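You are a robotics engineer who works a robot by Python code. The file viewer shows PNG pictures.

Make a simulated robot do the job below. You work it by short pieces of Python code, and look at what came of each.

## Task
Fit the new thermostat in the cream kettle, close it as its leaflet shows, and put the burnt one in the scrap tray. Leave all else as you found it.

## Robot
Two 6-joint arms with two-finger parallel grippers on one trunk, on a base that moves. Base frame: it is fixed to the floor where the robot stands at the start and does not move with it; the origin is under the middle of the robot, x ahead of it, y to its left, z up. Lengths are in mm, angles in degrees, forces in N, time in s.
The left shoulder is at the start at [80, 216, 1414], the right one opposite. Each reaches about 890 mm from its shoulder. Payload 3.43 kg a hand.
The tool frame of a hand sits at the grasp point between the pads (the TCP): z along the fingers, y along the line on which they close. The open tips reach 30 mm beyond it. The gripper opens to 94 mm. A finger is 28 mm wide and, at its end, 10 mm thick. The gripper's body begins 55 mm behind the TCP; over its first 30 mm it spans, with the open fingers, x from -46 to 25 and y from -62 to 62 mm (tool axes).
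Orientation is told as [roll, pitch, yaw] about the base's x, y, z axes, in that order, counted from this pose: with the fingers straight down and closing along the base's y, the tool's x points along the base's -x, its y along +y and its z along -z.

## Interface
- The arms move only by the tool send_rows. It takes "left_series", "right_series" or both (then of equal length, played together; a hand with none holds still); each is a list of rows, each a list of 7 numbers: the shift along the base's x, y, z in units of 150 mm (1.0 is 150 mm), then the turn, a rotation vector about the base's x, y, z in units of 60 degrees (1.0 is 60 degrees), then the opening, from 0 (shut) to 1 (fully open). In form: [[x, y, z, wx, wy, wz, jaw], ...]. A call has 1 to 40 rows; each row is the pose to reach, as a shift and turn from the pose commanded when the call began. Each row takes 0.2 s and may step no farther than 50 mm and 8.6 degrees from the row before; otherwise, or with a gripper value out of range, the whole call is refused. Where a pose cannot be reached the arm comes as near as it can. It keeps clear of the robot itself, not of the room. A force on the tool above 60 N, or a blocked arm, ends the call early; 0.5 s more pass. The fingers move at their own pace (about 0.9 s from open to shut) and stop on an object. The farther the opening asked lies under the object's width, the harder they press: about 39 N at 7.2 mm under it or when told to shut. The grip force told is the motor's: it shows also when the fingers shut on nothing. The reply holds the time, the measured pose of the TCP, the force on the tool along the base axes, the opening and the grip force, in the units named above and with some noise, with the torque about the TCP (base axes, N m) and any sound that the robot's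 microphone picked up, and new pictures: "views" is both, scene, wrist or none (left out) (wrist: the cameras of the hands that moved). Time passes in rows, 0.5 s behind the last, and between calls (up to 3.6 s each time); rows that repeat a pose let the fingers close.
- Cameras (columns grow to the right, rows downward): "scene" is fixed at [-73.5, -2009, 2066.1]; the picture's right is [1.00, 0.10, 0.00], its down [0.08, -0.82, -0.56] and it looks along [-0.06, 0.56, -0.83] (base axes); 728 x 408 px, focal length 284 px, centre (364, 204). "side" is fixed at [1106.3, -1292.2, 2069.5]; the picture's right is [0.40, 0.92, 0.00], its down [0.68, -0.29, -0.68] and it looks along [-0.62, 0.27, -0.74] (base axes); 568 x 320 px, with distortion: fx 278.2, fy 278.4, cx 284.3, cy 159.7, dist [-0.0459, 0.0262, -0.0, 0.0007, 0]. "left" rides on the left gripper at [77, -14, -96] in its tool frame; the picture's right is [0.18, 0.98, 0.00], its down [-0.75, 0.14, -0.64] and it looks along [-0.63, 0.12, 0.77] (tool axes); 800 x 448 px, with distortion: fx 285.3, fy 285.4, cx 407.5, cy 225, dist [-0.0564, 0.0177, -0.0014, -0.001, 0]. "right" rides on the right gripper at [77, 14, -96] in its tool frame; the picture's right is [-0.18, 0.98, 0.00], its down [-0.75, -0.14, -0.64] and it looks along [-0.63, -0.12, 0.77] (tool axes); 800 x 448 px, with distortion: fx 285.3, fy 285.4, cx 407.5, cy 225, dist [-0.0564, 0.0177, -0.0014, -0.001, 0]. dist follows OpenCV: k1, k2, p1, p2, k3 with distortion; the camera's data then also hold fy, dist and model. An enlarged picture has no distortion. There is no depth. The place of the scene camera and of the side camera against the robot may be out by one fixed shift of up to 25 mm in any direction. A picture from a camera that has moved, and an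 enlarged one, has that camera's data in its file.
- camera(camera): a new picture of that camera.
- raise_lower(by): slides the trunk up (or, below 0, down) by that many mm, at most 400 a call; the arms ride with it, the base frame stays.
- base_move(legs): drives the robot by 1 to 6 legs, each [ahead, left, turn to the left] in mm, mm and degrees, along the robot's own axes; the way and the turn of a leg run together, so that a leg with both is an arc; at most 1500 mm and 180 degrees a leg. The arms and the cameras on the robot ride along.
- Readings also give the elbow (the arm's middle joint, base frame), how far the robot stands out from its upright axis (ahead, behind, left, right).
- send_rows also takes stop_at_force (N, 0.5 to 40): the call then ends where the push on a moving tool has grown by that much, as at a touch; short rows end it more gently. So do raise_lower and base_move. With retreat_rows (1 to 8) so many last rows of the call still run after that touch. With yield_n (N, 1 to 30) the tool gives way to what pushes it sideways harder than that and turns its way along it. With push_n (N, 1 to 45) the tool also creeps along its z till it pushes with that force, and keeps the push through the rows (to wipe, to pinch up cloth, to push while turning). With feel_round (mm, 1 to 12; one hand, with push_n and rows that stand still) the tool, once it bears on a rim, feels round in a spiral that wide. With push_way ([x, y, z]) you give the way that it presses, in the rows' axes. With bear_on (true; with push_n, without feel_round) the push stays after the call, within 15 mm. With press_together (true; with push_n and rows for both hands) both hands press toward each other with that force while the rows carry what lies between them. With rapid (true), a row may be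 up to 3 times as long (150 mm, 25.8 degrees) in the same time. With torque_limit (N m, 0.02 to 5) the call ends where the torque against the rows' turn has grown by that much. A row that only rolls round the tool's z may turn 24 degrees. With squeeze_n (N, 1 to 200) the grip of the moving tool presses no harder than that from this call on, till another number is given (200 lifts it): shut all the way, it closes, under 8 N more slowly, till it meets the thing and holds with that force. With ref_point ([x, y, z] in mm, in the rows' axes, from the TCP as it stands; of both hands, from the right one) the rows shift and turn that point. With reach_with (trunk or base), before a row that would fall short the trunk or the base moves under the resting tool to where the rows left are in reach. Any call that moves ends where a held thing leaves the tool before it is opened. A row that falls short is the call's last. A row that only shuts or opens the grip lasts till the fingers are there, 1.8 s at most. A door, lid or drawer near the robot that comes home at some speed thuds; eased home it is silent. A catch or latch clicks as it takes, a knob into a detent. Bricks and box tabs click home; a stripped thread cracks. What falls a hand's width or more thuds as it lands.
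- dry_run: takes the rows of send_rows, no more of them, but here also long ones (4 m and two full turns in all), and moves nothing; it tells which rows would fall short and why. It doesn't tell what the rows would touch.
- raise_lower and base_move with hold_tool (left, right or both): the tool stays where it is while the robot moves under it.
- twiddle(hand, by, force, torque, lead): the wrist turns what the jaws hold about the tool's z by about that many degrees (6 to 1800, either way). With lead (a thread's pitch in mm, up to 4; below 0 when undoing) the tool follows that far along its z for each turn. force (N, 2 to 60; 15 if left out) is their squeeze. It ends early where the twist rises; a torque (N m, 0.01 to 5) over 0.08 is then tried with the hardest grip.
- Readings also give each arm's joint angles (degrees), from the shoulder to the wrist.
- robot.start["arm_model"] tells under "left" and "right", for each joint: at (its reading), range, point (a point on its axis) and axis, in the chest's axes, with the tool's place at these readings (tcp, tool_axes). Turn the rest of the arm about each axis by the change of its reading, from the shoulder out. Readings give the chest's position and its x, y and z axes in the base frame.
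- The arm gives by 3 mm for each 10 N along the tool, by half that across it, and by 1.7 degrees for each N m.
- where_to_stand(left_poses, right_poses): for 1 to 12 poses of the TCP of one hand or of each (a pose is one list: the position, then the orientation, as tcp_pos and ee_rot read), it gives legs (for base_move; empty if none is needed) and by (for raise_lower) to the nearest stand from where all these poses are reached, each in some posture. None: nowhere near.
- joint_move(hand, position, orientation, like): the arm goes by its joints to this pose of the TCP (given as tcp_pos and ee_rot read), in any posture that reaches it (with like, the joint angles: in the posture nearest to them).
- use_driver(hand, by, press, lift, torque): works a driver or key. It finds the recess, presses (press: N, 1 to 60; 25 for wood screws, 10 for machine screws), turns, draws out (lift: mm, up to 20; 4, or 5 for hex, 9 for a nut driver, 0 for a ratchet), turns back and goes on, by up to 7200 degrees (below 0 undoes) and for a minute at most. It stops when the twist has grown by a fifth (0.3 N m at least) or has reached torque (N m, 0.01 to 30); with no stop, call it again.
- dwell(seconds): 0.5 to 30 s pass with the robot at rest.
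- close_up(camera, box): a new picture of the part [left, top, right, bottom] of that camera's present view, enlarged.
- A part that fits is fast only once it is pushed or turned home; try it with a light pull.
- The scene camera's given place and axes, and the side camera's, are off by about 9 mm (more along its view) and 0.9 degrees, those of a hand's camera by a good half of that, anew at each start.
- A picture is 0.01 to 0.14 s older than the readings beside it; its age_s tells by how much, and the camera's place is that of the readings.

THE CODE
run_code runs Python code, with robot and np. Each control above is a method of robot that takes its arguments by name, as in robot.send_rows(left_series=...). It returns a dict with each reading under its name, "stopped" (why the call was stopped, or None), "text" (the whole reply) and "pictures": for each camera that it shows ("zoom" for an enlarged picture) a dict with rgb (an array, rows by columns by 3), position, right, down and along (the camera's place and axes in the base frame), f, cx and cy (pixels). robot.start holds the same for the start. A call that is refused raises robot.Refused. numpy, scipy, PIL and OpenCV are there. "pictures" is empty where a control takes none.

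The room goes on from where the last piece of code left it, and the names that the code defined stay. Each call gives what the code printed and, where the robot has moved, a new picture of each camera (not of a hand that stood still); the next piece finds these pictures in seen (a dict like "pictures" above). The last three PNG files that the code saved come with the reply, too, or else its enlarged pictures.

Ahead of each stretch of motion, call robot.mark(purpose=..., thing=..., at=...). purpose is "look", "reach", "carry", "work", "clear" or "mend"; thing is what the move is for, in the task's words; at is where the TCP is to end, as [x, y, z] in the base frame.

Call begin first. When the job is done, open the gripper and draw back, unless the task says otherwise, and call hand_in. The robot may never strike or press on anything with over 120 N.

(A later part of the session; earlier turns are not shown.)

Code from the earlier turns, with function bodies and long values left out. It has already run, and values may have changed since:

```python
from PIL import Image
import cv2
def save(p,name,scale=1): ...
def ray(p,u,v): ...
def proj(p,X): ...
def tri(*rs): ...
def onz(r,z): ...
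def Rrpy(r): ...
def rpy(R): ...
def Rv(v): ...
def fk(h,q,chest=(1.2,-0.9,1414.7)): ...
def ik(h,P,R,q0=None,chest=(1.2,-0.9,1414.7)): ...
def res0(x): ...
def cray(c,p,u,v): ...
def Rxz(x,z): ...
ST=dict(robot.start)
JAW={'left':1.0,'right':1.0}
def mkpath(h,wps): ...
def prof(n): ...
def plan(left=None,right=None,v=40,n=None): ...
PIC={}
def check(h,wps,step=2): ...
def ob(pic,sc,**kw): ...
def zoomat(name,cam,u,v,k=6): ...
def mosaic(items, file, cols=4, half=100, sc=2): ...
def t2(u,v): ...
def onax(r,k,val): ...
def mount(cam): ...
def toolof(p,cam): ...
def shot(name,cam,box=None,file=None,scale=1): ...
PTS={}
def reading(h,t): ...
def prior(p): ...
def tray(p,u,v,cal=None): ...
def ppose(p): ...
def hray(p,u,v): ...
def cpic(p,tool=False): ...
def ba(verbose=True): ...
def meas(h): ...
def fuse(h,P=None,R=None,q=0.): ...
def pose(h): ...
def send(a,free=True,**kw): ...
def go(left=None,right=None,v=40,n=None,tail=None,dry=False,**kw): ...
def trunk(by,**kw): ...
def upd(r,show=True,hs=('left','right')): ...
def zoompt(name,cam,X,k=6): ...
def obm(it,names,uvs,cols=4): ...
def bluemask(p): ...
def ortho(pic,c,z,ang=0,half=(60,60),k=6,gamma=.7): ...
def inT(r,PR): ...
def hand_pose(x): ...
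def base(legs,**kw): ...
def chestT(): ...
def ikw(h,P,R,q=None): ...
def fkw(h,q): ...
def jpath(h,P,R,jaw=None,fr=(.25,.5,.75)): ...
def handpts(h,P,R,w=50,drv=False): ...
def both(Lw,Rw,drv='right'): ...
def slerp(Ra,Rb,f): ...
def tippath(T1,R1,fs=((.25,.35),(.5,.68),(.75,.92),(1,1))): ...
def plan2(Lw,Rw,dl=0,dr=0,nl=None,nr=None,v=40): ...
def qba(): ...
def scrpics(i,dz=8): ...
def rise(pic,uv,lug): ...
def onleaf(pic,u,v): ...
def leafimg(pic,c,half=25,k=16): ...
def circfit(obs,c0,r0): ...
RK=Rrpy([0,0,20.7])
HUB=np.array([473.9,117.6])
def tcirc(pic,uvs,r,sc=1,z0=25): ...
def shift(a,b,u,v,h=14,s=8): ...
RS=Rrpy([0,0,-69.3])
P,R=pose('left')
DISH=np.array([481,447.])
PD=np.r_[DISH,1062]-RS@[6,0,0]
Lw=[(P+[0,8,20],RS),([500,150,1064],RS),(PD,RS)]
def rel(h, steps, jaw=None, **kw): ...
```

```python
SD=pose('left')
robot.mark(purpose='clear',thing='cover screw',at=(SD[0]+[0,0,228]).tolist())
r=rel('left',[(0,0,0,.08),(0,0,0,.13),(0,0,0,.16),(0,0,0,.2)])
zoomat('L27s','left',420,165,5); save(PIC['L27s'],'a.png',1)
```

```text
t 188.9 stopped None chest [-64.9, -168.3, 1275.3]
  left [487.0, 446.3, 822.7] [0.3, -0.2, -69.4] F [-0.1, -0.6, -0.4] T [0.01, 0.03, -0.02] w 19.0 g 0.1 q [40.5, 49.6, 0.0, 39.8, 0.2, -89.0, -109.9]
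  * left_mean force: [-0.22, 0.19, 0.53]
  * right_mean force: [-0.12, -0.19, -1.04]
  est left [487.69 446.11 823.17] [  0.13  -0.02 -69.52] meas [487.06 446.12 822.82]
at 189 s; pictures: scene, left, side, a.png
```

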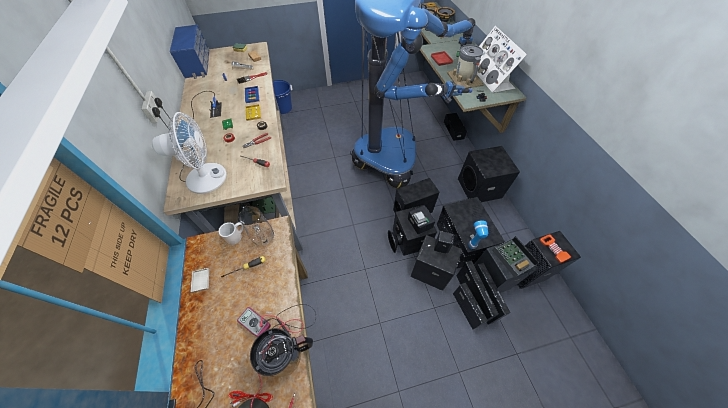

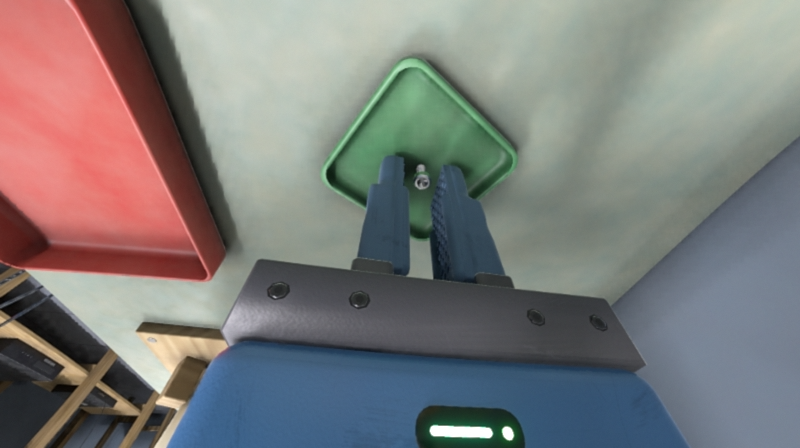

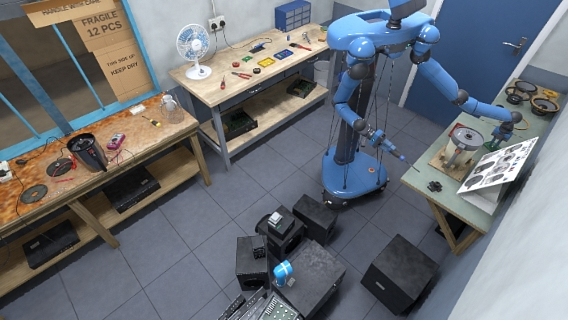

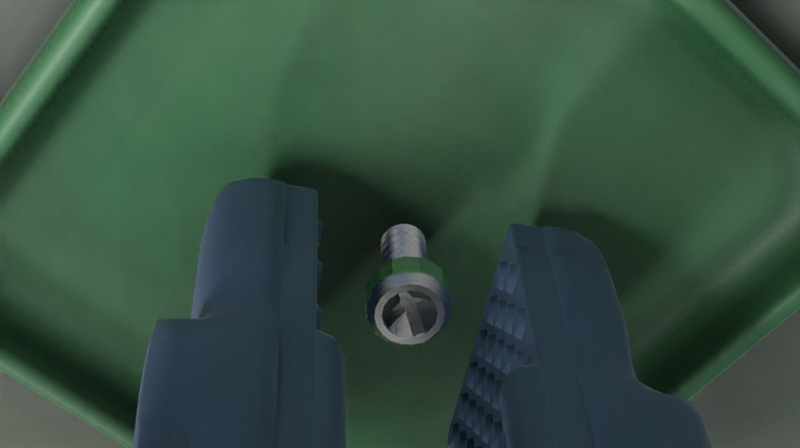

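```python
AB=np.radians(20.65); nn=np.array([np.cos(AB),np.sin(AB),0]); tt=np.array([-np.sin(AB),np.cos(AB),0]); zz=np.array([0,0,1.])
def B(n,t,z): return n*nn+t*tt+z*zz
def nb(X): return np.array([X@nn,X@tt,X[2]])
shot('R27','right'); zoomat('R27t','right',408,105); shot('R27e','right',[500,80,700,280])
Image.fromarray(np.hstack([PIC['R27t']['rgb'],PIC['R27e']['rgb']])).save('a.png')
print(nb(PTS['corner']),[nb(onz(hray('R17',u,v),779.8)) for u,v in [(646,296),(797,75)]],[nb(onz(hray('L0',u,v),779.8)) for u,v in [(800,59),(400,122)]],nb(PTS['pin']),nb(PTS['tc1']),nb(PTS['tc6']),nb(PTS['sFR']),nb(PTS['opin']))
# handle outline on the kettle's mid plane
def plane_img(pic,c,e1,e2,half=(100,110),k=4):
    u,v=np.meshgrid(np.arange(-half[0]*k,half[0]*k)/k,np.arange(-half[1]*k,half[1]*k)/k); X=c+u[...,None]*e1+v[...,None]*e2
    uv=proj(cpic(pic),X.reshape(-1,3)).reshape(*u.shape,2).astype(np.float32); return cv2.remap(PIC[pic]['rgb'],uv[...,0],uv[...,1],cv2.INTER_CUBIC)
Image.fromarray(np.hstack([plane_img(n,B(484.7,-160,890),-tt,-zz,(70,110)) for n in('R2','R1','R17k')])).save('b.png')
RD=Rxz(-tt,nn*np.cos(np.radians(3.5))-zz*np.sin(np.radians(3.5))); PDV=B(292,-243,797)
Rw=[(B(270,-330,900),slerp(pose('right')[1],RD,.6)),(B(288,-255,845),RD),(PDV+[0,0,14],RD)]
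check('right',Rw); both(None,Rw); go(right=Rw,dry=True)
```

```text
[ 325.79 -406.81  777.78] [array([325.23,  -3.31, 779.8 ]), array([ 326.46, -385.39,  779.8 ])] [array([325.95, 243.6 , 779.8 ]), array([320.05, -92.19, 779.8 ])] [ 498.52 -323.81  811.2 ] [ 490.35 -285.68  789.26] [ 527.52 -297.64  789.62] [ 397.07 -180.49  792.18] [484.88 -56.97 984.63]
0 [ 352. -332.  966.] [   8.6  -31.8    0.   139.5   47.8  -42.6 -136.4] 0.0 dk 475.0
2 [ 364. -281.  940.] [ -10.   -30.9    0.   132.9   28.5  -25.1 -118.5] 0.0 dk 423.0
4 [ 369. -221.  904.] [-28.5 -27.    0.  122.8 -28.4 -15.  -61.6] 0.0 dk 363.0
6 [ 363. -161.  868.] [-43.9 -21.7   0.  110.9 -80.7 -23.2  -8.3] 0.0 dk 309.0
8 [ 359. -127.  822.] [-50.4 -16.7   0.   98.4 -97.6 -29.9  10.8] 0.0 dk 279.0
9 [ 359. -124.  811.] [ -50.9  -15.9    0.    95.6 -100.7  -30.7   14.4] 0.0 dk 276.0
[(646, [534.0, -258.0, 924.0]), (626, [540.0, -238.0, 917.0]), (597, [547.0, -208.0, 905.0]), (568, [551.0, -178.0, 892.0]), (539, [554.0, -149.0, 879.0]), (511, [553.0, -119.0, 866.0]), (483, [549.0, -90.0, 853.0]), (462, [546.0, -66.0, 832.0]), (457, [546.0, -57.0, 810.0]), (457, [546.0, -54.0, 799.0])]
10 every row is in reach
at 189 s; pictures: scene, side, a.png, b.png
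```

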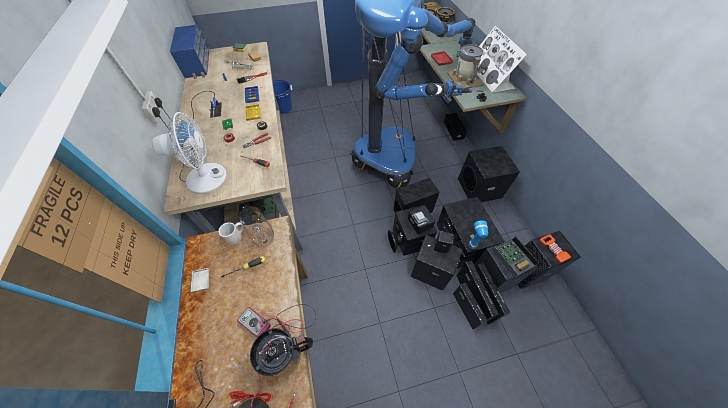

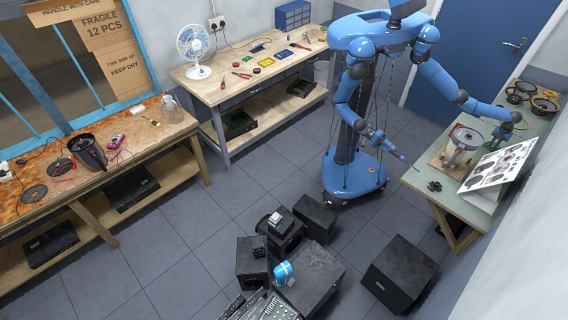

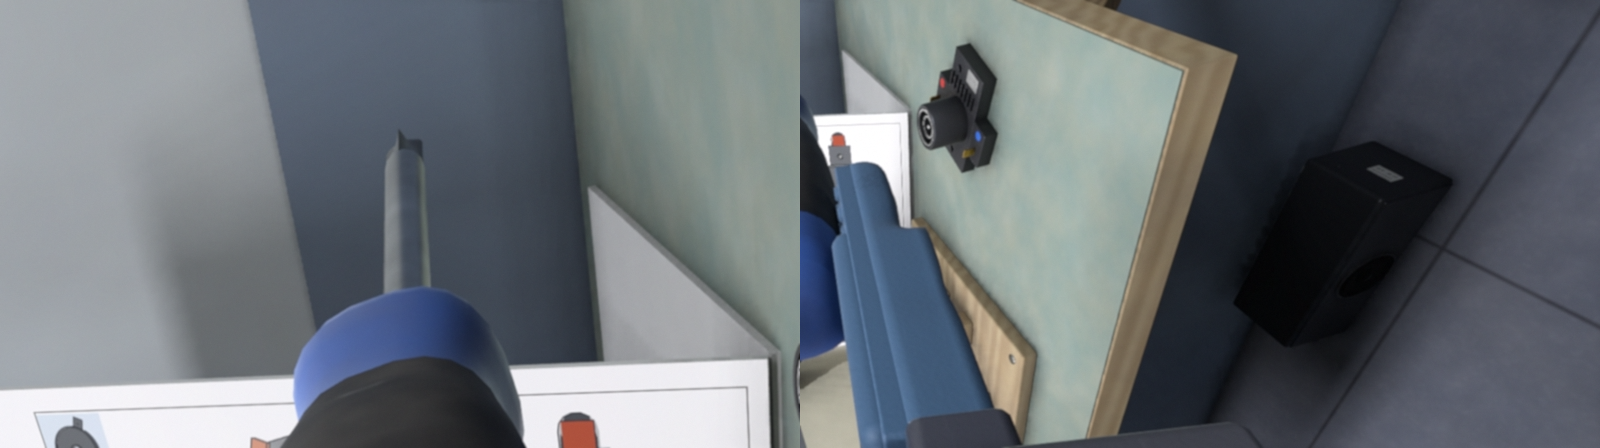

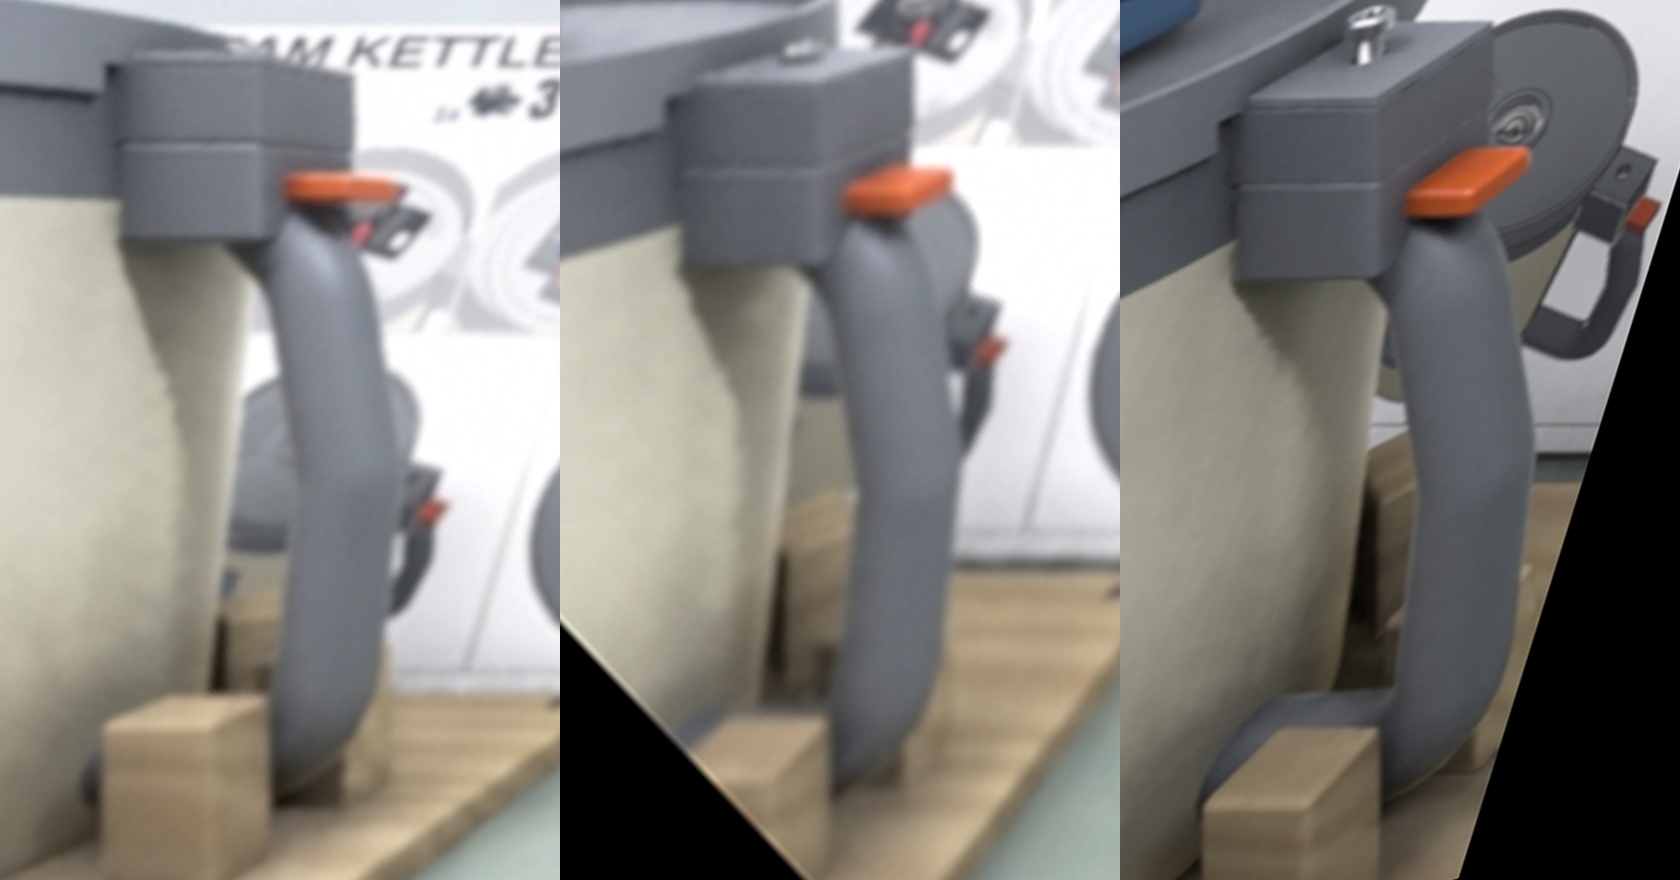

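```python
print('tip now',onax(tray('R27t',405,143),2,202.5))
robot.mark(purpose='carry',thing='screwdriver',at=PDV.tolist())
P,R=pose('left')
r=send(plan2([(P+[0,0,22],R)],Rw,dr=1,nl=4,nr=15))
shot('R28e','right',[330,40,620,260],'a.png',1.5); zoomat('C28','scene',470,92); save(PIC['C28'],'b.png',2)
print(nb(pose('right')[0]))
```

```text
tip now [ -1.9    0.06 202.5 ]
t 192.5 stopped None chest [-64.7, -168.2, 1275.3]
  left [487.8, 445.7, 844.9] [0.3, -0.2, -69.4] F [-0.2, 0.3, 0.1] T [-0.01, 0.01, -0.01] w 19.0 g 0.1 q [40.5, 49.4, 0.0, 44.1, 0.2, -93.2, -109.9]
  right [358.1, -123.3, 810.5] [-86.6, -0.2, 110.6] F [0.2, 0.0, 0.5] T [-0.04, 0.11, 0.04] w 28.1 g 38.5 q [-51.5, -15.7, 0.0, 95.1, -101.0, -31.2, 15.0]
  est left [487.47 445.99 845.06] [  0.21  -0.06 -69.51] meas [487.11 445.78 844.88]
  est right [ 358.37 -124.06  810.18] [-86.56  -0.11 110.65] meas [ 358.28 -124.    810.05]
[ 291.6  -242.47  810.18]
at 193 s; pictures: scene, right, left, side, a.png, b.png
```

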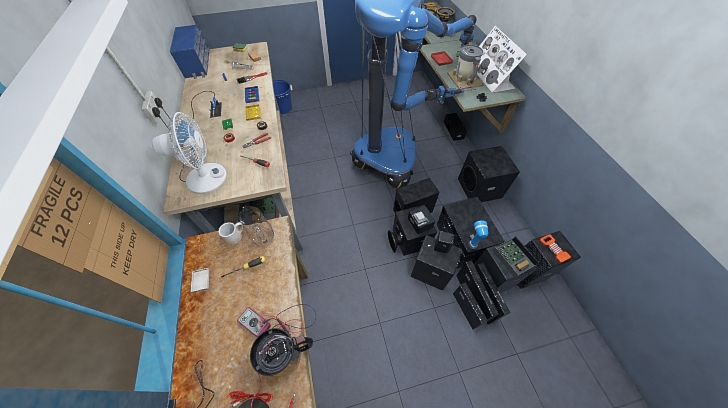

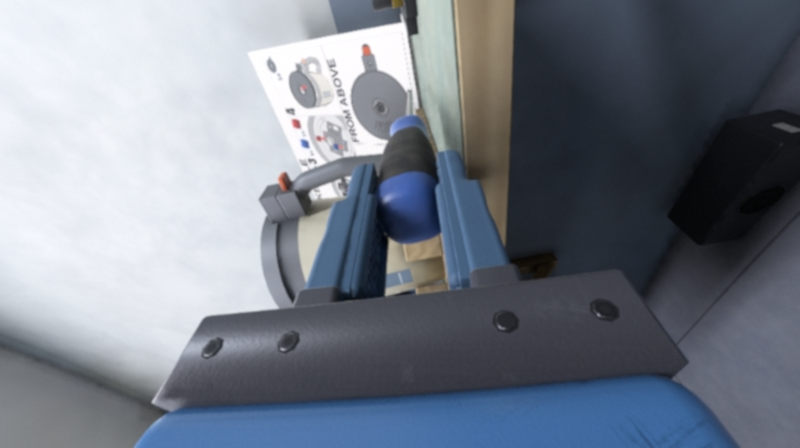

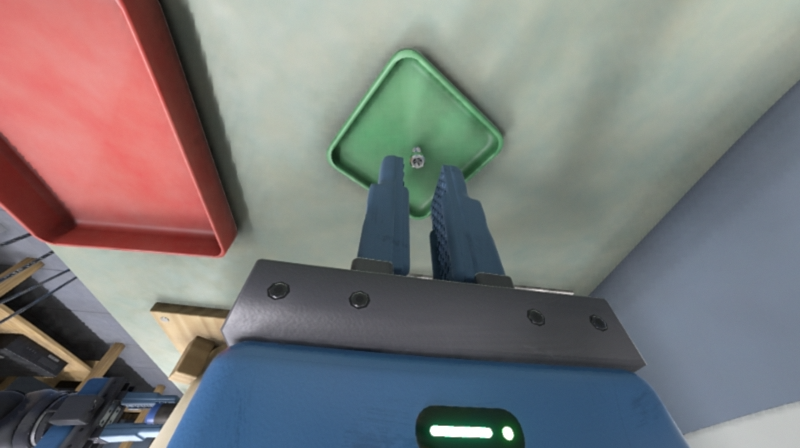

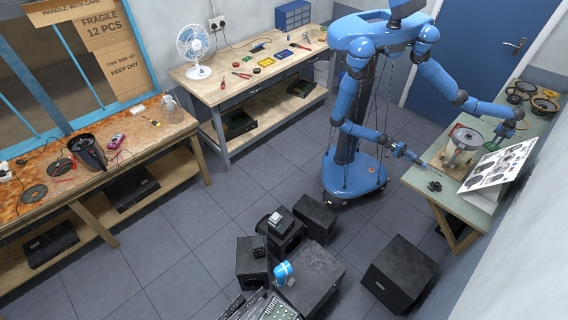

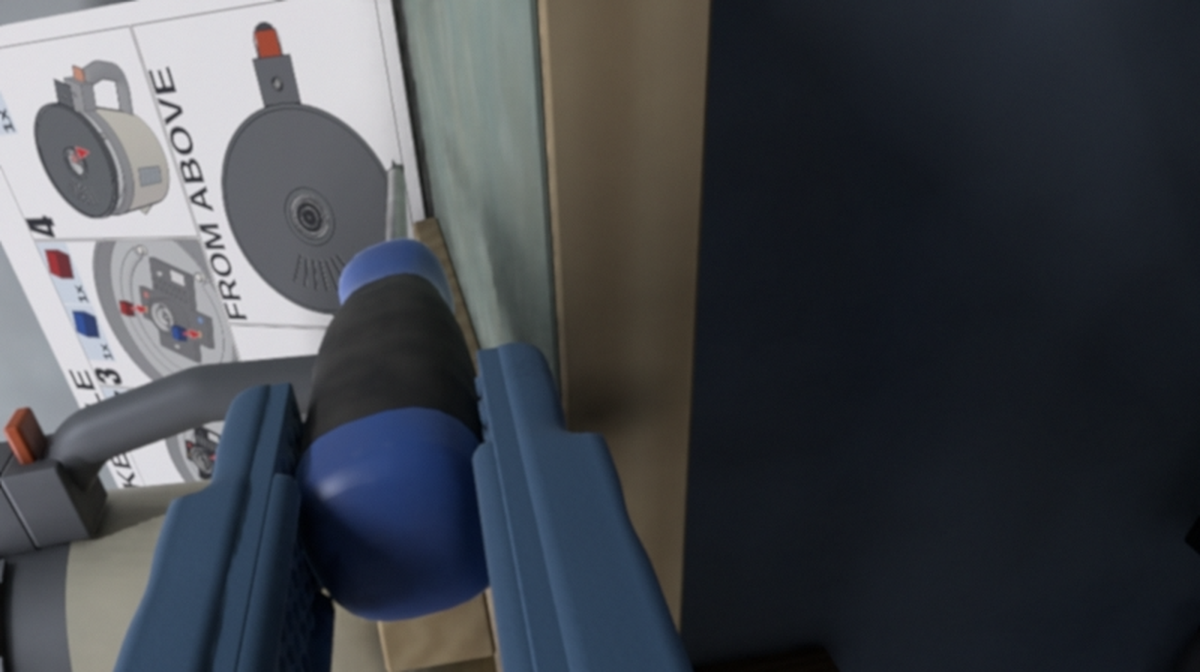

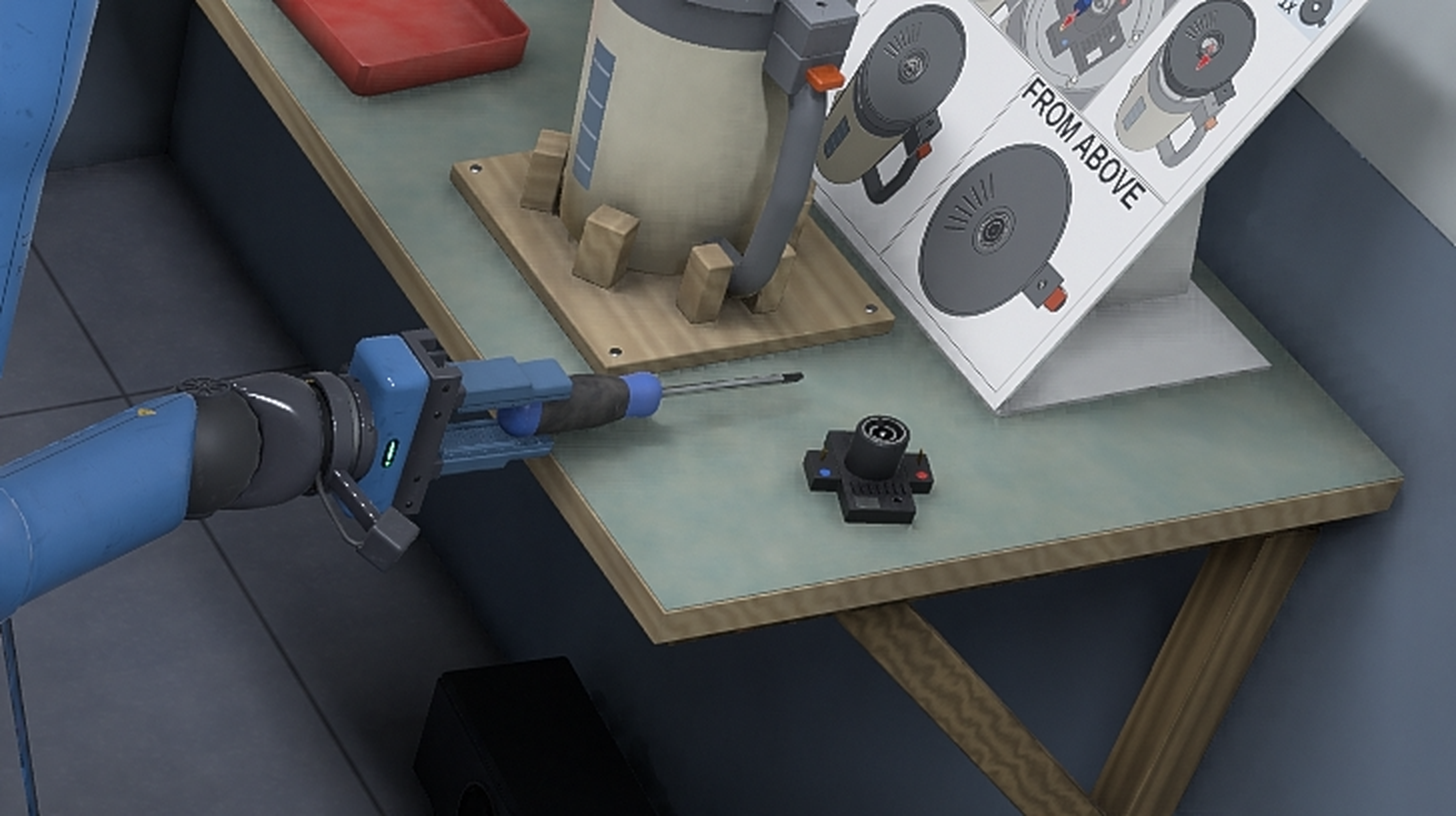

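```python
def onn(r,n): o,d=r; return nb(o+d*(n-o@nn)/(d@nn))
print([onn(hray('R28e',u/1.5,v/1.5),326) for u,v in[(538,5),(557,350)]])
r=rel('right',[(0,0,-3),(0,0,-7),(0,0,-10)]+[(0,0,-10-i) for i in range(1,8)],stop_at_force=2.5)
print(nb(pose('right')[0])); shot('R29e','right',[330,40,620,260],'a.png',1.5); zoomat('R29t','right',408,105); print(shift('R27t','R29t',405,155,22,12)); zoomat('C29','scene',470,92); save(PIC['C29'],'b.png',2)
```

```text
[array([ 326.  , -299.23,  779.27]), array([ 326.  , -250.65,  779.61])]
t 194.6 stopped stopped in row 8 (right hand): the force on the tool changed by as much as was asked; the commanded pose now lies on the row's line, as far along as the tool got chest [-64.8, -168.2, 1275.3]
  right [360.7, -123.4, 796.7] [-86.5, -0.1, 110.6] F [0.0, -1.9, -1.4] T [-0.06, 0.11, 0.01] w 28.1 g 38.5 q [-51.0, -14.9, 0.0, 92.3, -104.5, -31.2, 19.0]
  * stopped in row 8 (right hand): the force on the tool changed by as much as was asked; the commanded pose now lies on the row's line, as far along as the tool got
  est right [ 360.08 -123.9   797.29] [-86.48  -0.09 110.65] meas [ 360.08 -123.9   797.29]
[ 293.25 -242.92  797.29]
(np.float64(-5.4), np.float64(-12.0), 0.71)
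at 195 s; pictures: scene, right, side, a.png, b.png
```

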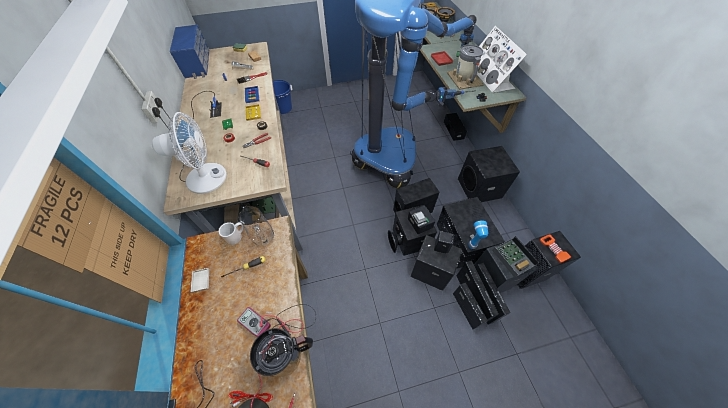

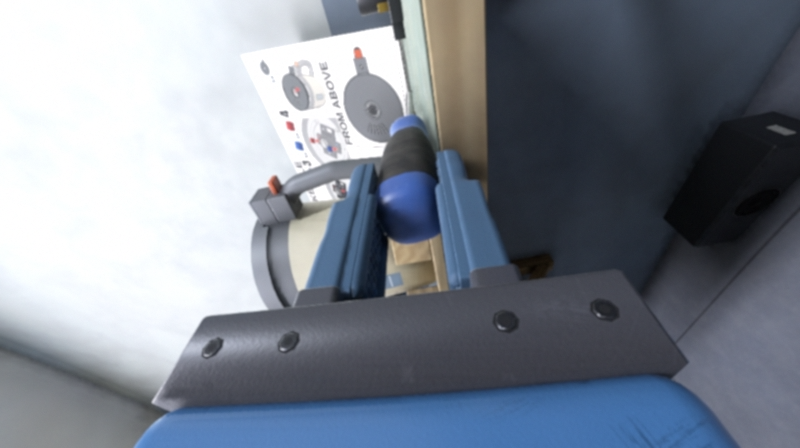

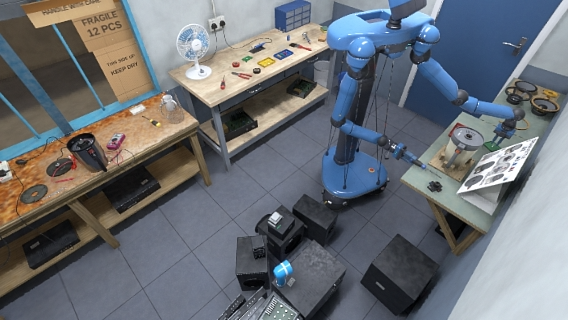

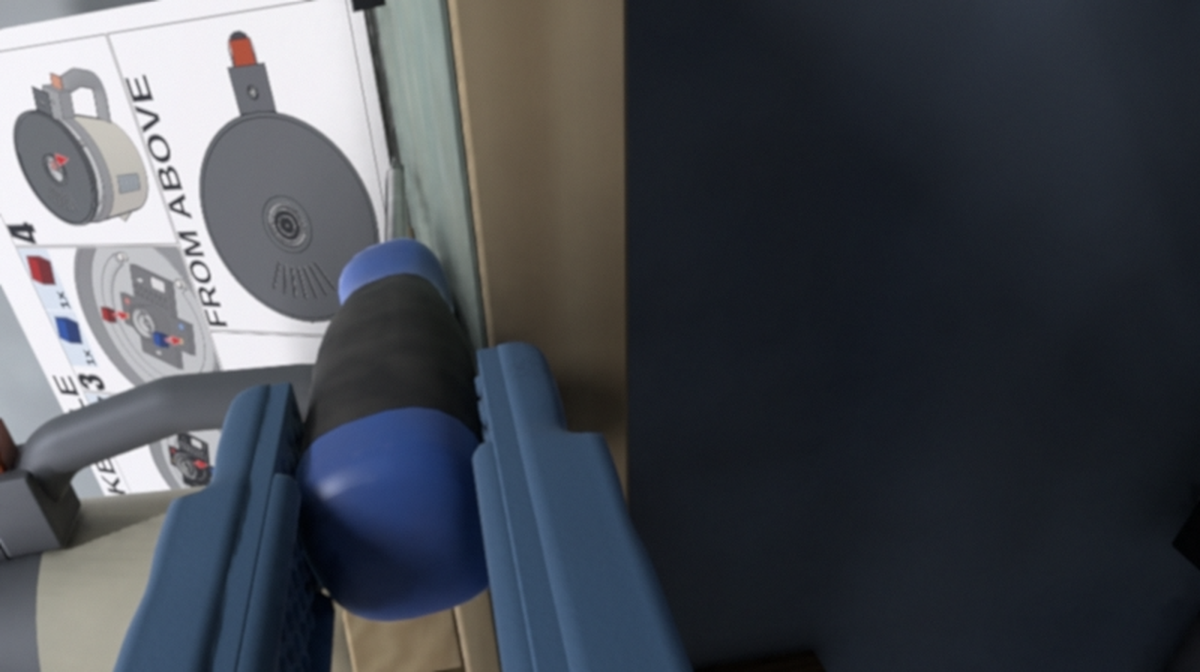

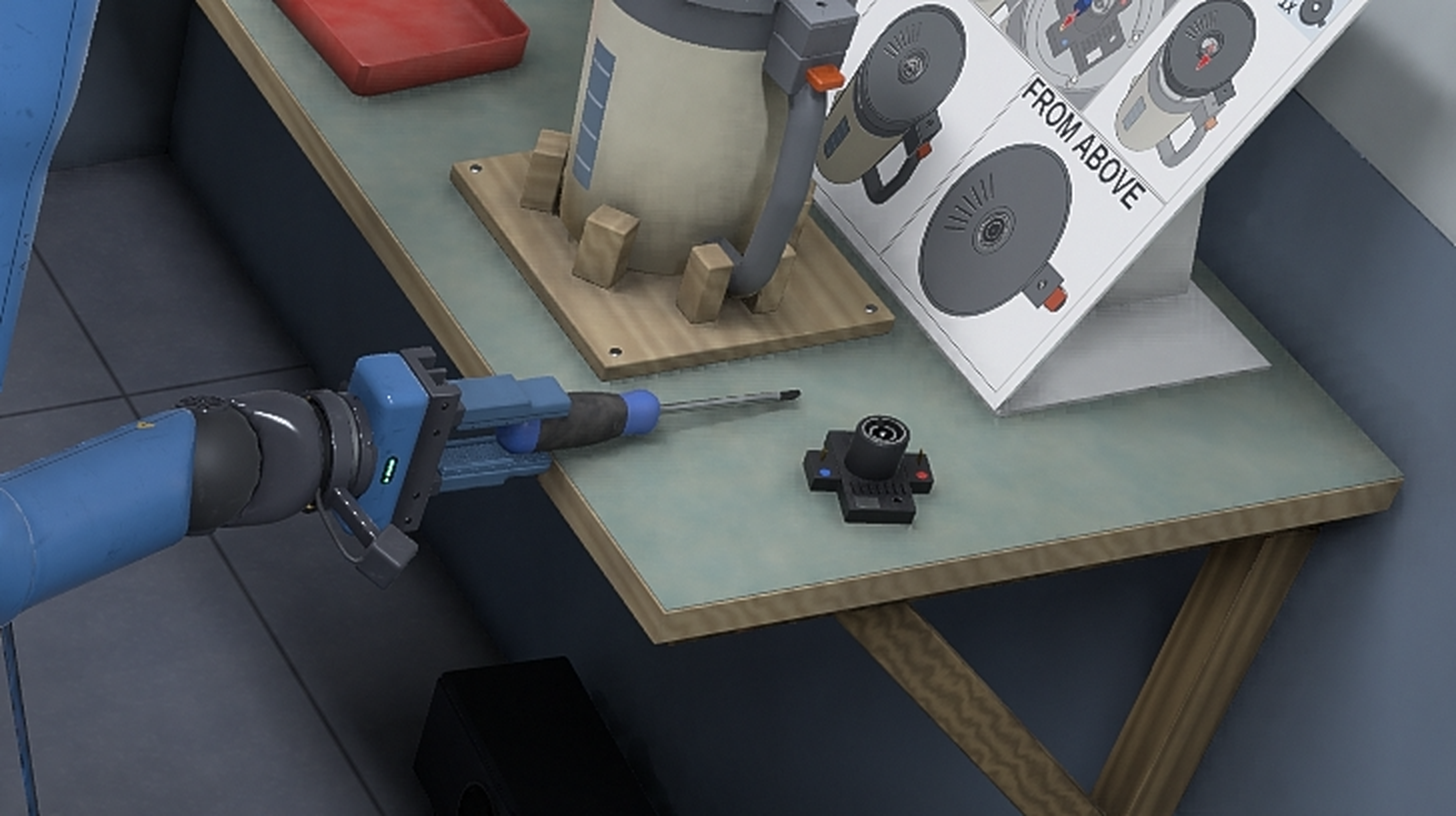

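```python
DPK=pose('right')
robot.mark(purpose='clear',thing='screwdriver',at=(DPK[0]-55*nn).tolist())
r=rel('right',[(0,0,0,.33),(0,0,0,.38),(0,0,0,.44)])
shot('R30e','right',[330,40,620,260],'a.png',1.5)
# pose for holding the kettle's handle
for cz in (1275,1503):
  for azd,pit in ((90,15),(90,30),(75,20),(60,20),(45,20)):
    a=np.radians(azd); zt=(nn*np.cos(a)+tt*np.sin(a))*np.cos(np.radians(pit))-zz*np.sin(np.radians(pit)); Rh=Rxz(zz,zt); Ph=B(484.7,-177,890)-14*zt
    print(cz,azd,pit,[ik('right',Ph,Rh,q0,chest=(-65,-170,cz)) for q0 in ([0,30,0,60,90,-90,-100],[0,30,0,60,-90,90,100],[0,30,0,60,90,-90,120],[0,30,0,60,-90,90,-100])])
```

```text
t 195.5 stopped None chest [-64.9, -168.3, 1275.3]
  right [359.4, -120.8, 797.3] [-86.5, -0.1, 110.6] F [-0.4, -0.1, 0.5] T [0.02, 0.0, 0.01] w 41.3 g 0.0 q [-51.3, -15.0, 0.0, 92.3, -104.4, -31.5, 18.9]
  * left_mean force: [0.13, 0.21, -0.03]
  * right_mean force: [0.17, 0.12, 0.11]
  est right [ 359.82 -123.36  797.38] [-86.51  -0.04 110.62] meas [ 359.57 -122.84  797.47]
1275 90 15 [(array([ -18.6,   55.7,    0. ,   12.5, -104.8,   85.8, -111.6]), 5.4), (array([-25. ,  43.8,   0. ,   2. , -65.1,  67.3, 172. ]), 296.3), (array([-18.5,  55.7,   0. ,  12.5,  75.2, -85.8,  68.4]), 5.2), (array([ -18.6,   55.7,    0. ,   12.5, -104.8,   85.8, -111.6]), 5.4)]
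1275 90 30 [(array([ -33.1,   27.3,    0. ,  107.3,   42.2,  -97.6, -172. ]), 354.9), (array([-27.2,  45.2,   0. ,   2. , -64. ,  53.6, 172. ]), 301.7), (array([-20.6,  47.6,   0. ,  38.5,  60.1, -88.1,  86.6]), 0.0), (array([ -20.6,   47.6,    0. ,   38.4, -119.9,   88.1,  -93.5]), 0.0)]
1275 75 20 [(array([ -19.6,   34.5,    0. ,   56.3, -110.7,   77.1,  -84.4]), 0.0), (array([-33.9,  44.6,   0. ,   2. , -38.8,  47.3, 172. ]), 266.5), (array([-19.6,  34.4,   0. ,  56.4,  69.3, -77.2,  95.7]), 0.0), (array([ -19.6,   34.5,    0. ,   56.3, -110.7,   77.1,  -84.4]), 0.0)]
1275 60 20 [(array([ -46.1,   11.1,    0. ,   84.6,  -10.2,  -19.2, -172. ]), 209.2), (array([-38.3,  47.2,   0. ,   2. , -20.5,  35.2, 172. ]), 227.5), (array([-21.9,  24.6,   0. ,  72.8,  63.5, -63.9, 109.2]), 0.0), (array([ -21.9,   24.6,    0. ,   72.7, -116.5,   63.9,  -70.8]), 0.0)]
1275 45 20 [(array([ -43.9,   11.3,    0. ,   87.8,   -8. ,  -25.6, -172. ]), 140.9), (array([-39.6,  49.4,   0. ,   2. ,  -8.1,  28.2, 172. ]), 188.7), (array([-26. ,  17.5,   0. ,  83.4,  51.7, -49.8, 124.9]), 0.0), (array([ -26. ,   17.6,    0. ,   83.4, -128.3,   49.8,  -55. ]), 0.0)]
1503 90 15 [(array([ -19.7,   41.5,    0. ,   12.5, -104.3,   69.4, -124.9]), 115.2), (array([-26.6,  34.8,   0. ,   2. , -63.4,  54.4, 172. ]), 254.3), (array([-19.7,  41.5,   0. ,  12.5,  75.7, -69.4,  55.1]), 115.0), (array([ -19.7,   41.5,    0. ,   12.5, -104.3,   69.4, -124.9]), 115.2)]
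1503 90 30 [(array([ -21.8,   44.1,    0. ,   12.5, -116.4,   63.9, -118.9]), 87.7), (array([-29.4,  36.2,   0. ,   2. , -61.8,  41.5, 172. ]), 239.2), (array([-21.8,  44.1,   0. ,  12.5,  63.6, -63.9,  61.1]), 87.6), (array([ -21.8,   44.1,    0. ,   12.5, -116.4,   63.9, -118.9]), 87.7)]
1503 75 20 [(array([ -21. ,   39.9,    0. ,   12.5,  -98.6,   58.4, -122.8]), 74.7), (array([-33.5,  35.3,   0. ,   2. , -41.4,  40.8, 172. ]), 209.3), (array([-21. ,  39.9,   0. ,  12.5,  81.4, -58.4,  57.2]), 74.6), (array([ -21. ,   39.9,    0. ,   12.5,  -98.6,   58.4, -122.8]), 74.7)]
1503 60 20 [(array([ -23. ,   37.4,    0. ,   12.5,  -86.4,   48.4, -125.2]), 46.7), (array([-37.1,  36.4,   0. ,   2. , -24.6,  34.2, 172. ]), 162.8), (array([-23. ,  37.4,   0. ,  12.5,  93.7, -48.4,  54.8]), 46.6), (array([ -23. ,   37.4,    0. ,   12.5,  -86.4,   48.4, -125.2]), 46.7)]
1503 45 20 [(array([ -26.6,   35.1,    0. ,   12.5,  -68.4,   37.7, -132.9]), 23.8), (array([-38.7,  37.4,   0. ,   2. , -11.5,  30.3, 172. ]), 112.3), (array([-26.6,  35.1,   0. ,  12.5, 111.6, -37.7,  47.1]), 23.7), (array([ -26.6,   35.1,    0. ,   12.5,  -68.4,   37.7, -132.9]), 23.8)]
at 196 s; pictures: scene, right, side, a.png
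```

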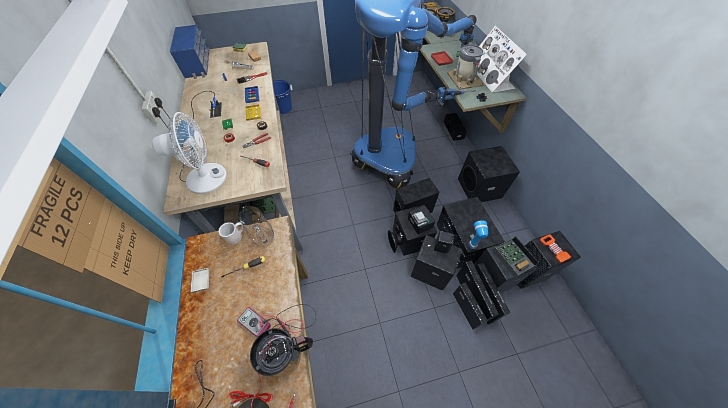

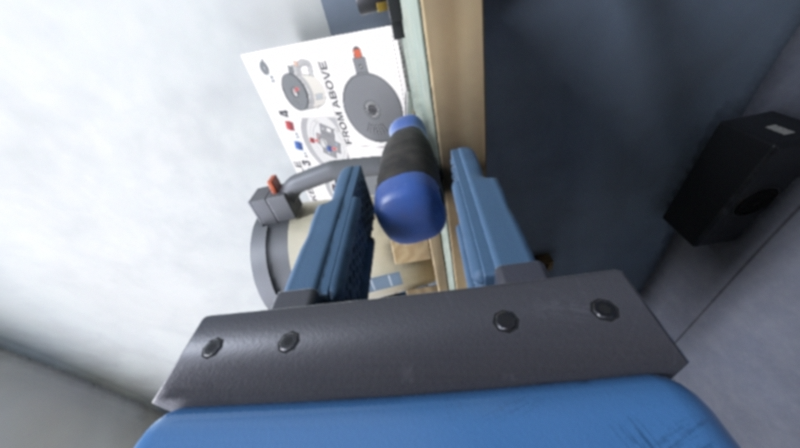

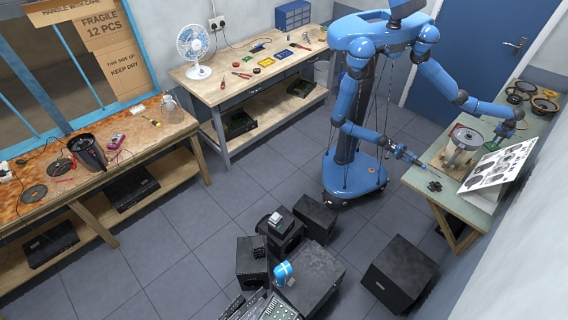

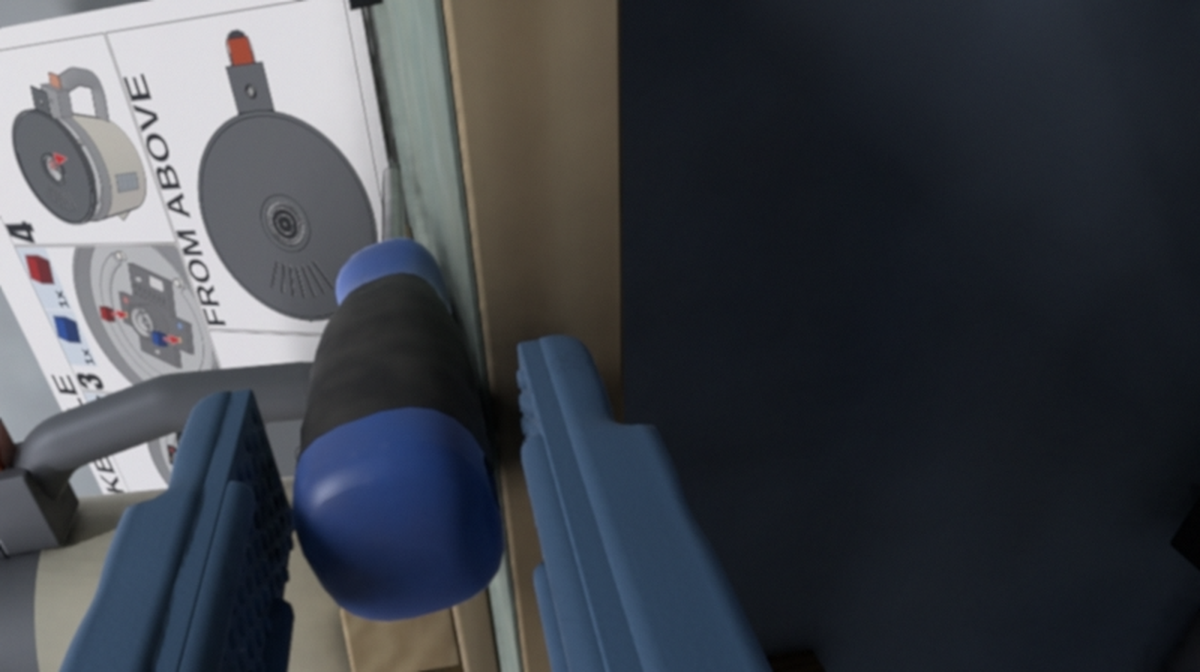

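```python
def hpose(azd,pit,z=885,d=14):
    a=np.radians(azd); zt=(nn*np.cos(a)+tt*np.sin(a))*np.cos(np.radians(pit))-zz*np.sin(np.radians(pit)); return B(484.7,-177,z)-d*zt,Rxz(-zz,zt)
def kclear(P,R,w=40):
    X=[[x,y,z] for x in(-46,-25,0,25) for y in np.linspace(-62,62,13) for z in(-55,-85,-115)]+[[x,s*y,z] for x in(-14,14) for s in(-1,1) for y,z in((w/2+10,30),(w/2+16,0),(w/2+20,-55))]
    W=P+np.array(X)@R.T; W=W[W[:,2]<1030]; return round((np.linalg.norm(W[:,:2]-HUB,axis=1)-81).min())
for cz in (1470,1503):
  for azd,pit in ((0,35),(10,35),(20,35),(15,45)):
    P,R=hpose(azd,pit); print(cz,azd,pit,ik('right',P,R,[0,30,0,60,0,-40,0],chest=(-65,-170,cz)),kclear(P,R))
  print([ik('left',np.r_[HUB,z],RK,chest=(-65,-170,cz)) for z in(1016,1035,1050)])
```

```text
1470 0 35 (array([-44.5,  24.1,   0. ,  45.7, -49.7, -25.7,  61. ]), 0.0) -16
1470 10 35 (array([-40.8,  21.9,   0. ,  49.3, -27. , -18.6,  31.6]), 0.0) -5
1470 20 35 (array([-36.9,  21.5,   0. ,  50. ,  10.7, -16.8, -12.4]), 0.0) 4
1470 15 45 (array([-38.7,  24.3,   0. ,  51.3,  -4.2, -30.6,   5.8]), 0.0) -9
[(array([   8.9,   19.4,    0. ,   91.8,   -0. , -111.2,   11.8]), 0.0), (array([   8.9,   20.2,    0. ,   94.1,   -0. , -114.3,   11.8]), 0.0), (array([   8.9,   20.6,    0. ,   95.4,   -0. , -115. ,   11.8]), 7.6)]
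1503 0 35 (array([-44.5,  31.2,   0. ,  26.3, -76.2, -19.9,  89.6]), 0.0) -16
1503 10 35 (array([-40.8,  27.4,   0. ,  33.3, -54. , -10.3,  59.5]), 0.0) -5
1503 20 35 (array([-36.9,  26.8,   0. ,  34.3,  26.6,  -6.9, -28.6]), 0.0) 4
1503 15 45 (array([-38.7,  28.6,   0. ,  37.5,  -5.9, -21.2,   7.7]), 0.0) -9
[(array([   8.9,   18.3,    0. ,   87.4,   -0. , -105.7,   11.8]), 0.0), (array([   8.9,   18.9,    0. ,   90. ,   -0. , -108.9,   11.8]), 0.0), (array([   8.9,   19.4,    0. ,   92. ,   -0. , -111.4,   11.8]), 0.0)]
at 196 s; pictures: none, as the robot has not moved
```

```python
P,R=pose('right')
r=go(right=[(P-55*R[:,2],R,.48)],n=4)
robot.mark(purpose='reach',thing='cream kettle',at=hpose(45,35)[0].tolist())
r=trunk(195)
for azd,pit in((40,35),(45,35),(50,40)):
    P,R=hpose(azd,pit); print(ikw('right',P,R,[0,30,0,60,40,-40,-40]),kclear(P,R))
PHd,RHd=hpose(45,35)
def jpath(h,P,R,jaw=None,fr=(.25,.5,.75),like=None):
    R=np.array(R,float); R=Rrpy(R) if R.shape==(3,) else R
    q0=np.array(ST[h+'_joint angles']); q1,e=ikw(h,P,R,like); assert e<.5,(q1,e); jaw=JAW[h] if jaw is None else jaw
    return [(*fkw(h,q0+f*(q1-q0))[:2],JAW[h]+f*(jaw-JAW[h])) for f in fr]+[(np.array(P,float),R,jaw)]
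Rw=jpath('right',PHd-50*RHd[:,2],RHd,.45,like=[0,30,0,60,40,-40,-40])
Lw=[([478,280,1040],slerp(RS,RK,.5),.45),([*(HUB+[0,10]),1034],RK,.6)]
check('right',Rw); check('left',Lw); both(Lw,Rw,None)
```

```text
t 196.8 stopped None chest [-64.8, -168.2, 1275.3]
  right [308.4, -144.1, 799.3] [-86.4, -0.2, 110.5] F [0.0, -0.1, -0.6] T [-0.06, 0.01, -0.02] w 45.6 g 0.1 q [-59.3, -21.9, 0.0, 97.9, -101.6, -39.4, 18.0]
  est right [ 308.43 -143.34  800.05] [-86.46  -0.11 110.58] meas [ 308.42 -144.18  799.19]
t 199.7 stopped None chest [-64.5, -170.1, 1470.1]
  left [488.5, 447.1, 1039.8] [0.3, -0.2, -69.4] F [-0.4, 0.4, -0.4] T [0.01, -0.02, -0.01] w 19.0 g 0.0 q [40.5, 49.4, 0.0, 44.0, 0.2, -93.1, -109.9]
  right [308.8, -142.9, 994.5] [-86.4, -0.2, 110.5] F [-0.6, -0.2, -0.3] T [0.03, -0.01, 0.0] w 45.6 g 0.0 q [-59.4, -21.8, 0.0, 97.7, -101.7, -39.5, 18.1]
(array([-29.7,  26.2,   0. ,  42.2,  56.9, -30.3, -71.9]), 0.0) 2
(array([-28.2,  28.9,   0. ,  37.7,  61.8, -34.5, -80.7]), 0.0) 3
(array([-27.7,  32.2,   0. ,  34.9,  54.4, -40. , -77.9]), 0.0) 4
0 [ 313. -145.  987.] [-58.8 -21.1   0.   97.  -98.5 -39.8  16.4] 0.0 dk 316.0
2 [ 337. -151.  947.] [-55.8 -16.8   0.   92.7 -83.6 -41.1   8.7] 0.0 dk 310.0
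4 [ 361. -152.  904.] [-50.7 -11.7   0.   88.4 -63.3 -40.6  -3.5] 0.0 dk 301.0
6 [ 376. -143.  864.] [-45.9  -6.4   0.   82.7 -42.6 -40.  -15.2] 0.0 dk 287.0
8 [ 391. -124.  847.] [-41.2  -0.8   0.   78.8 -21.1 -42.5 -27.3] 0.0 dk 264.0
10 [409. -97. 848.] [-36.3   4.6   0.   74.6   0.1 -44.1 -39.2] 0.0 dk 233.0
12 [436. -69. 856.] [-31.6  10.5   0.   66.7  21.2 -41.7 -51.2] 0.0 dk 200.0
14 [474. -50. 896.] [-27.   15.7   0.   62.4  41.2 -43.1 -62.5] 0.0 dk 177.0
16 [494. -42. 922.] [-25.   18.1   0.   60.6  50.5 -43.9 -67.4] 0.0 dk 171.0
0 [ 488.  437. 1039.] [  39.9   47.8    0.    47.1    0.2  -94.6 -107. ] 0.0 dk 311.0
2 [ 485.  394. 1040.] [  36.8   40.8    0.    60.3    0.1 -100.9  -92.3] 0.0 dk 267.0
4 [ 481.  343. 1040.] [  32.7   34.7    0.    71.4    0.  -105.9  -74.3] 0.0 dk 216.0
6 [ 479.  293. 1040.] [  28.2   29.9    0.    79.5   -0.  -109.4  -56. ] 0.0 dk 166.0
8 [ 477.  244. 1040.] [  23.4   26.2    0.    85.5   -0.  -111.7  -37.3] 0.0 dk 117.0
10 [ 475.  197. 1038.] [  18.3   23.3    0.    89.9   -0.  -113.2  -18.3] 0.0 dk 70.0
12 [ 474.  150. 1035.] [  13.    21.1    0.    92.8   -0.  -113.9    0.9] 0.0 dk 23.0
14 [ 474.  128. 1034.] [  10.3   20.3    0.    93.8   -0.  -114.1   10.5] 0.0 dk 1.0
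[(534, [120.0, -212.0, 1006.0]), (523, [129.0, -206.0, 1002.0]), (505, [144.0, -196.0, 999.0]), (487, [162.0, -188.0, 998.0]), (464, [182.0, -183.0, 998.0]), (436, [202.0, -179.0, 997.0]), (406, [222.0, -173.0, 995.0]), (376, [243.0, -169.0, 996.0]), (344, [267.0, -166.0, 1005.0]), (312, [291.0, -165.0, 1013.0]), (281, [314.0, -167.0, 1016.0]), (252, [337.0, -169.0, 1015.0]), (224, [359.0, -175.0, 1014.0]), (196, [382.0, -181.0, 1020.0]), (164, [404.0, -188.0, 1030.0]), (136, [418.0, -193.0, 1036.0]), (122, [425.0, -195.0, 1039.0])]
at 200 s; pictures: scene, right, left, side
```

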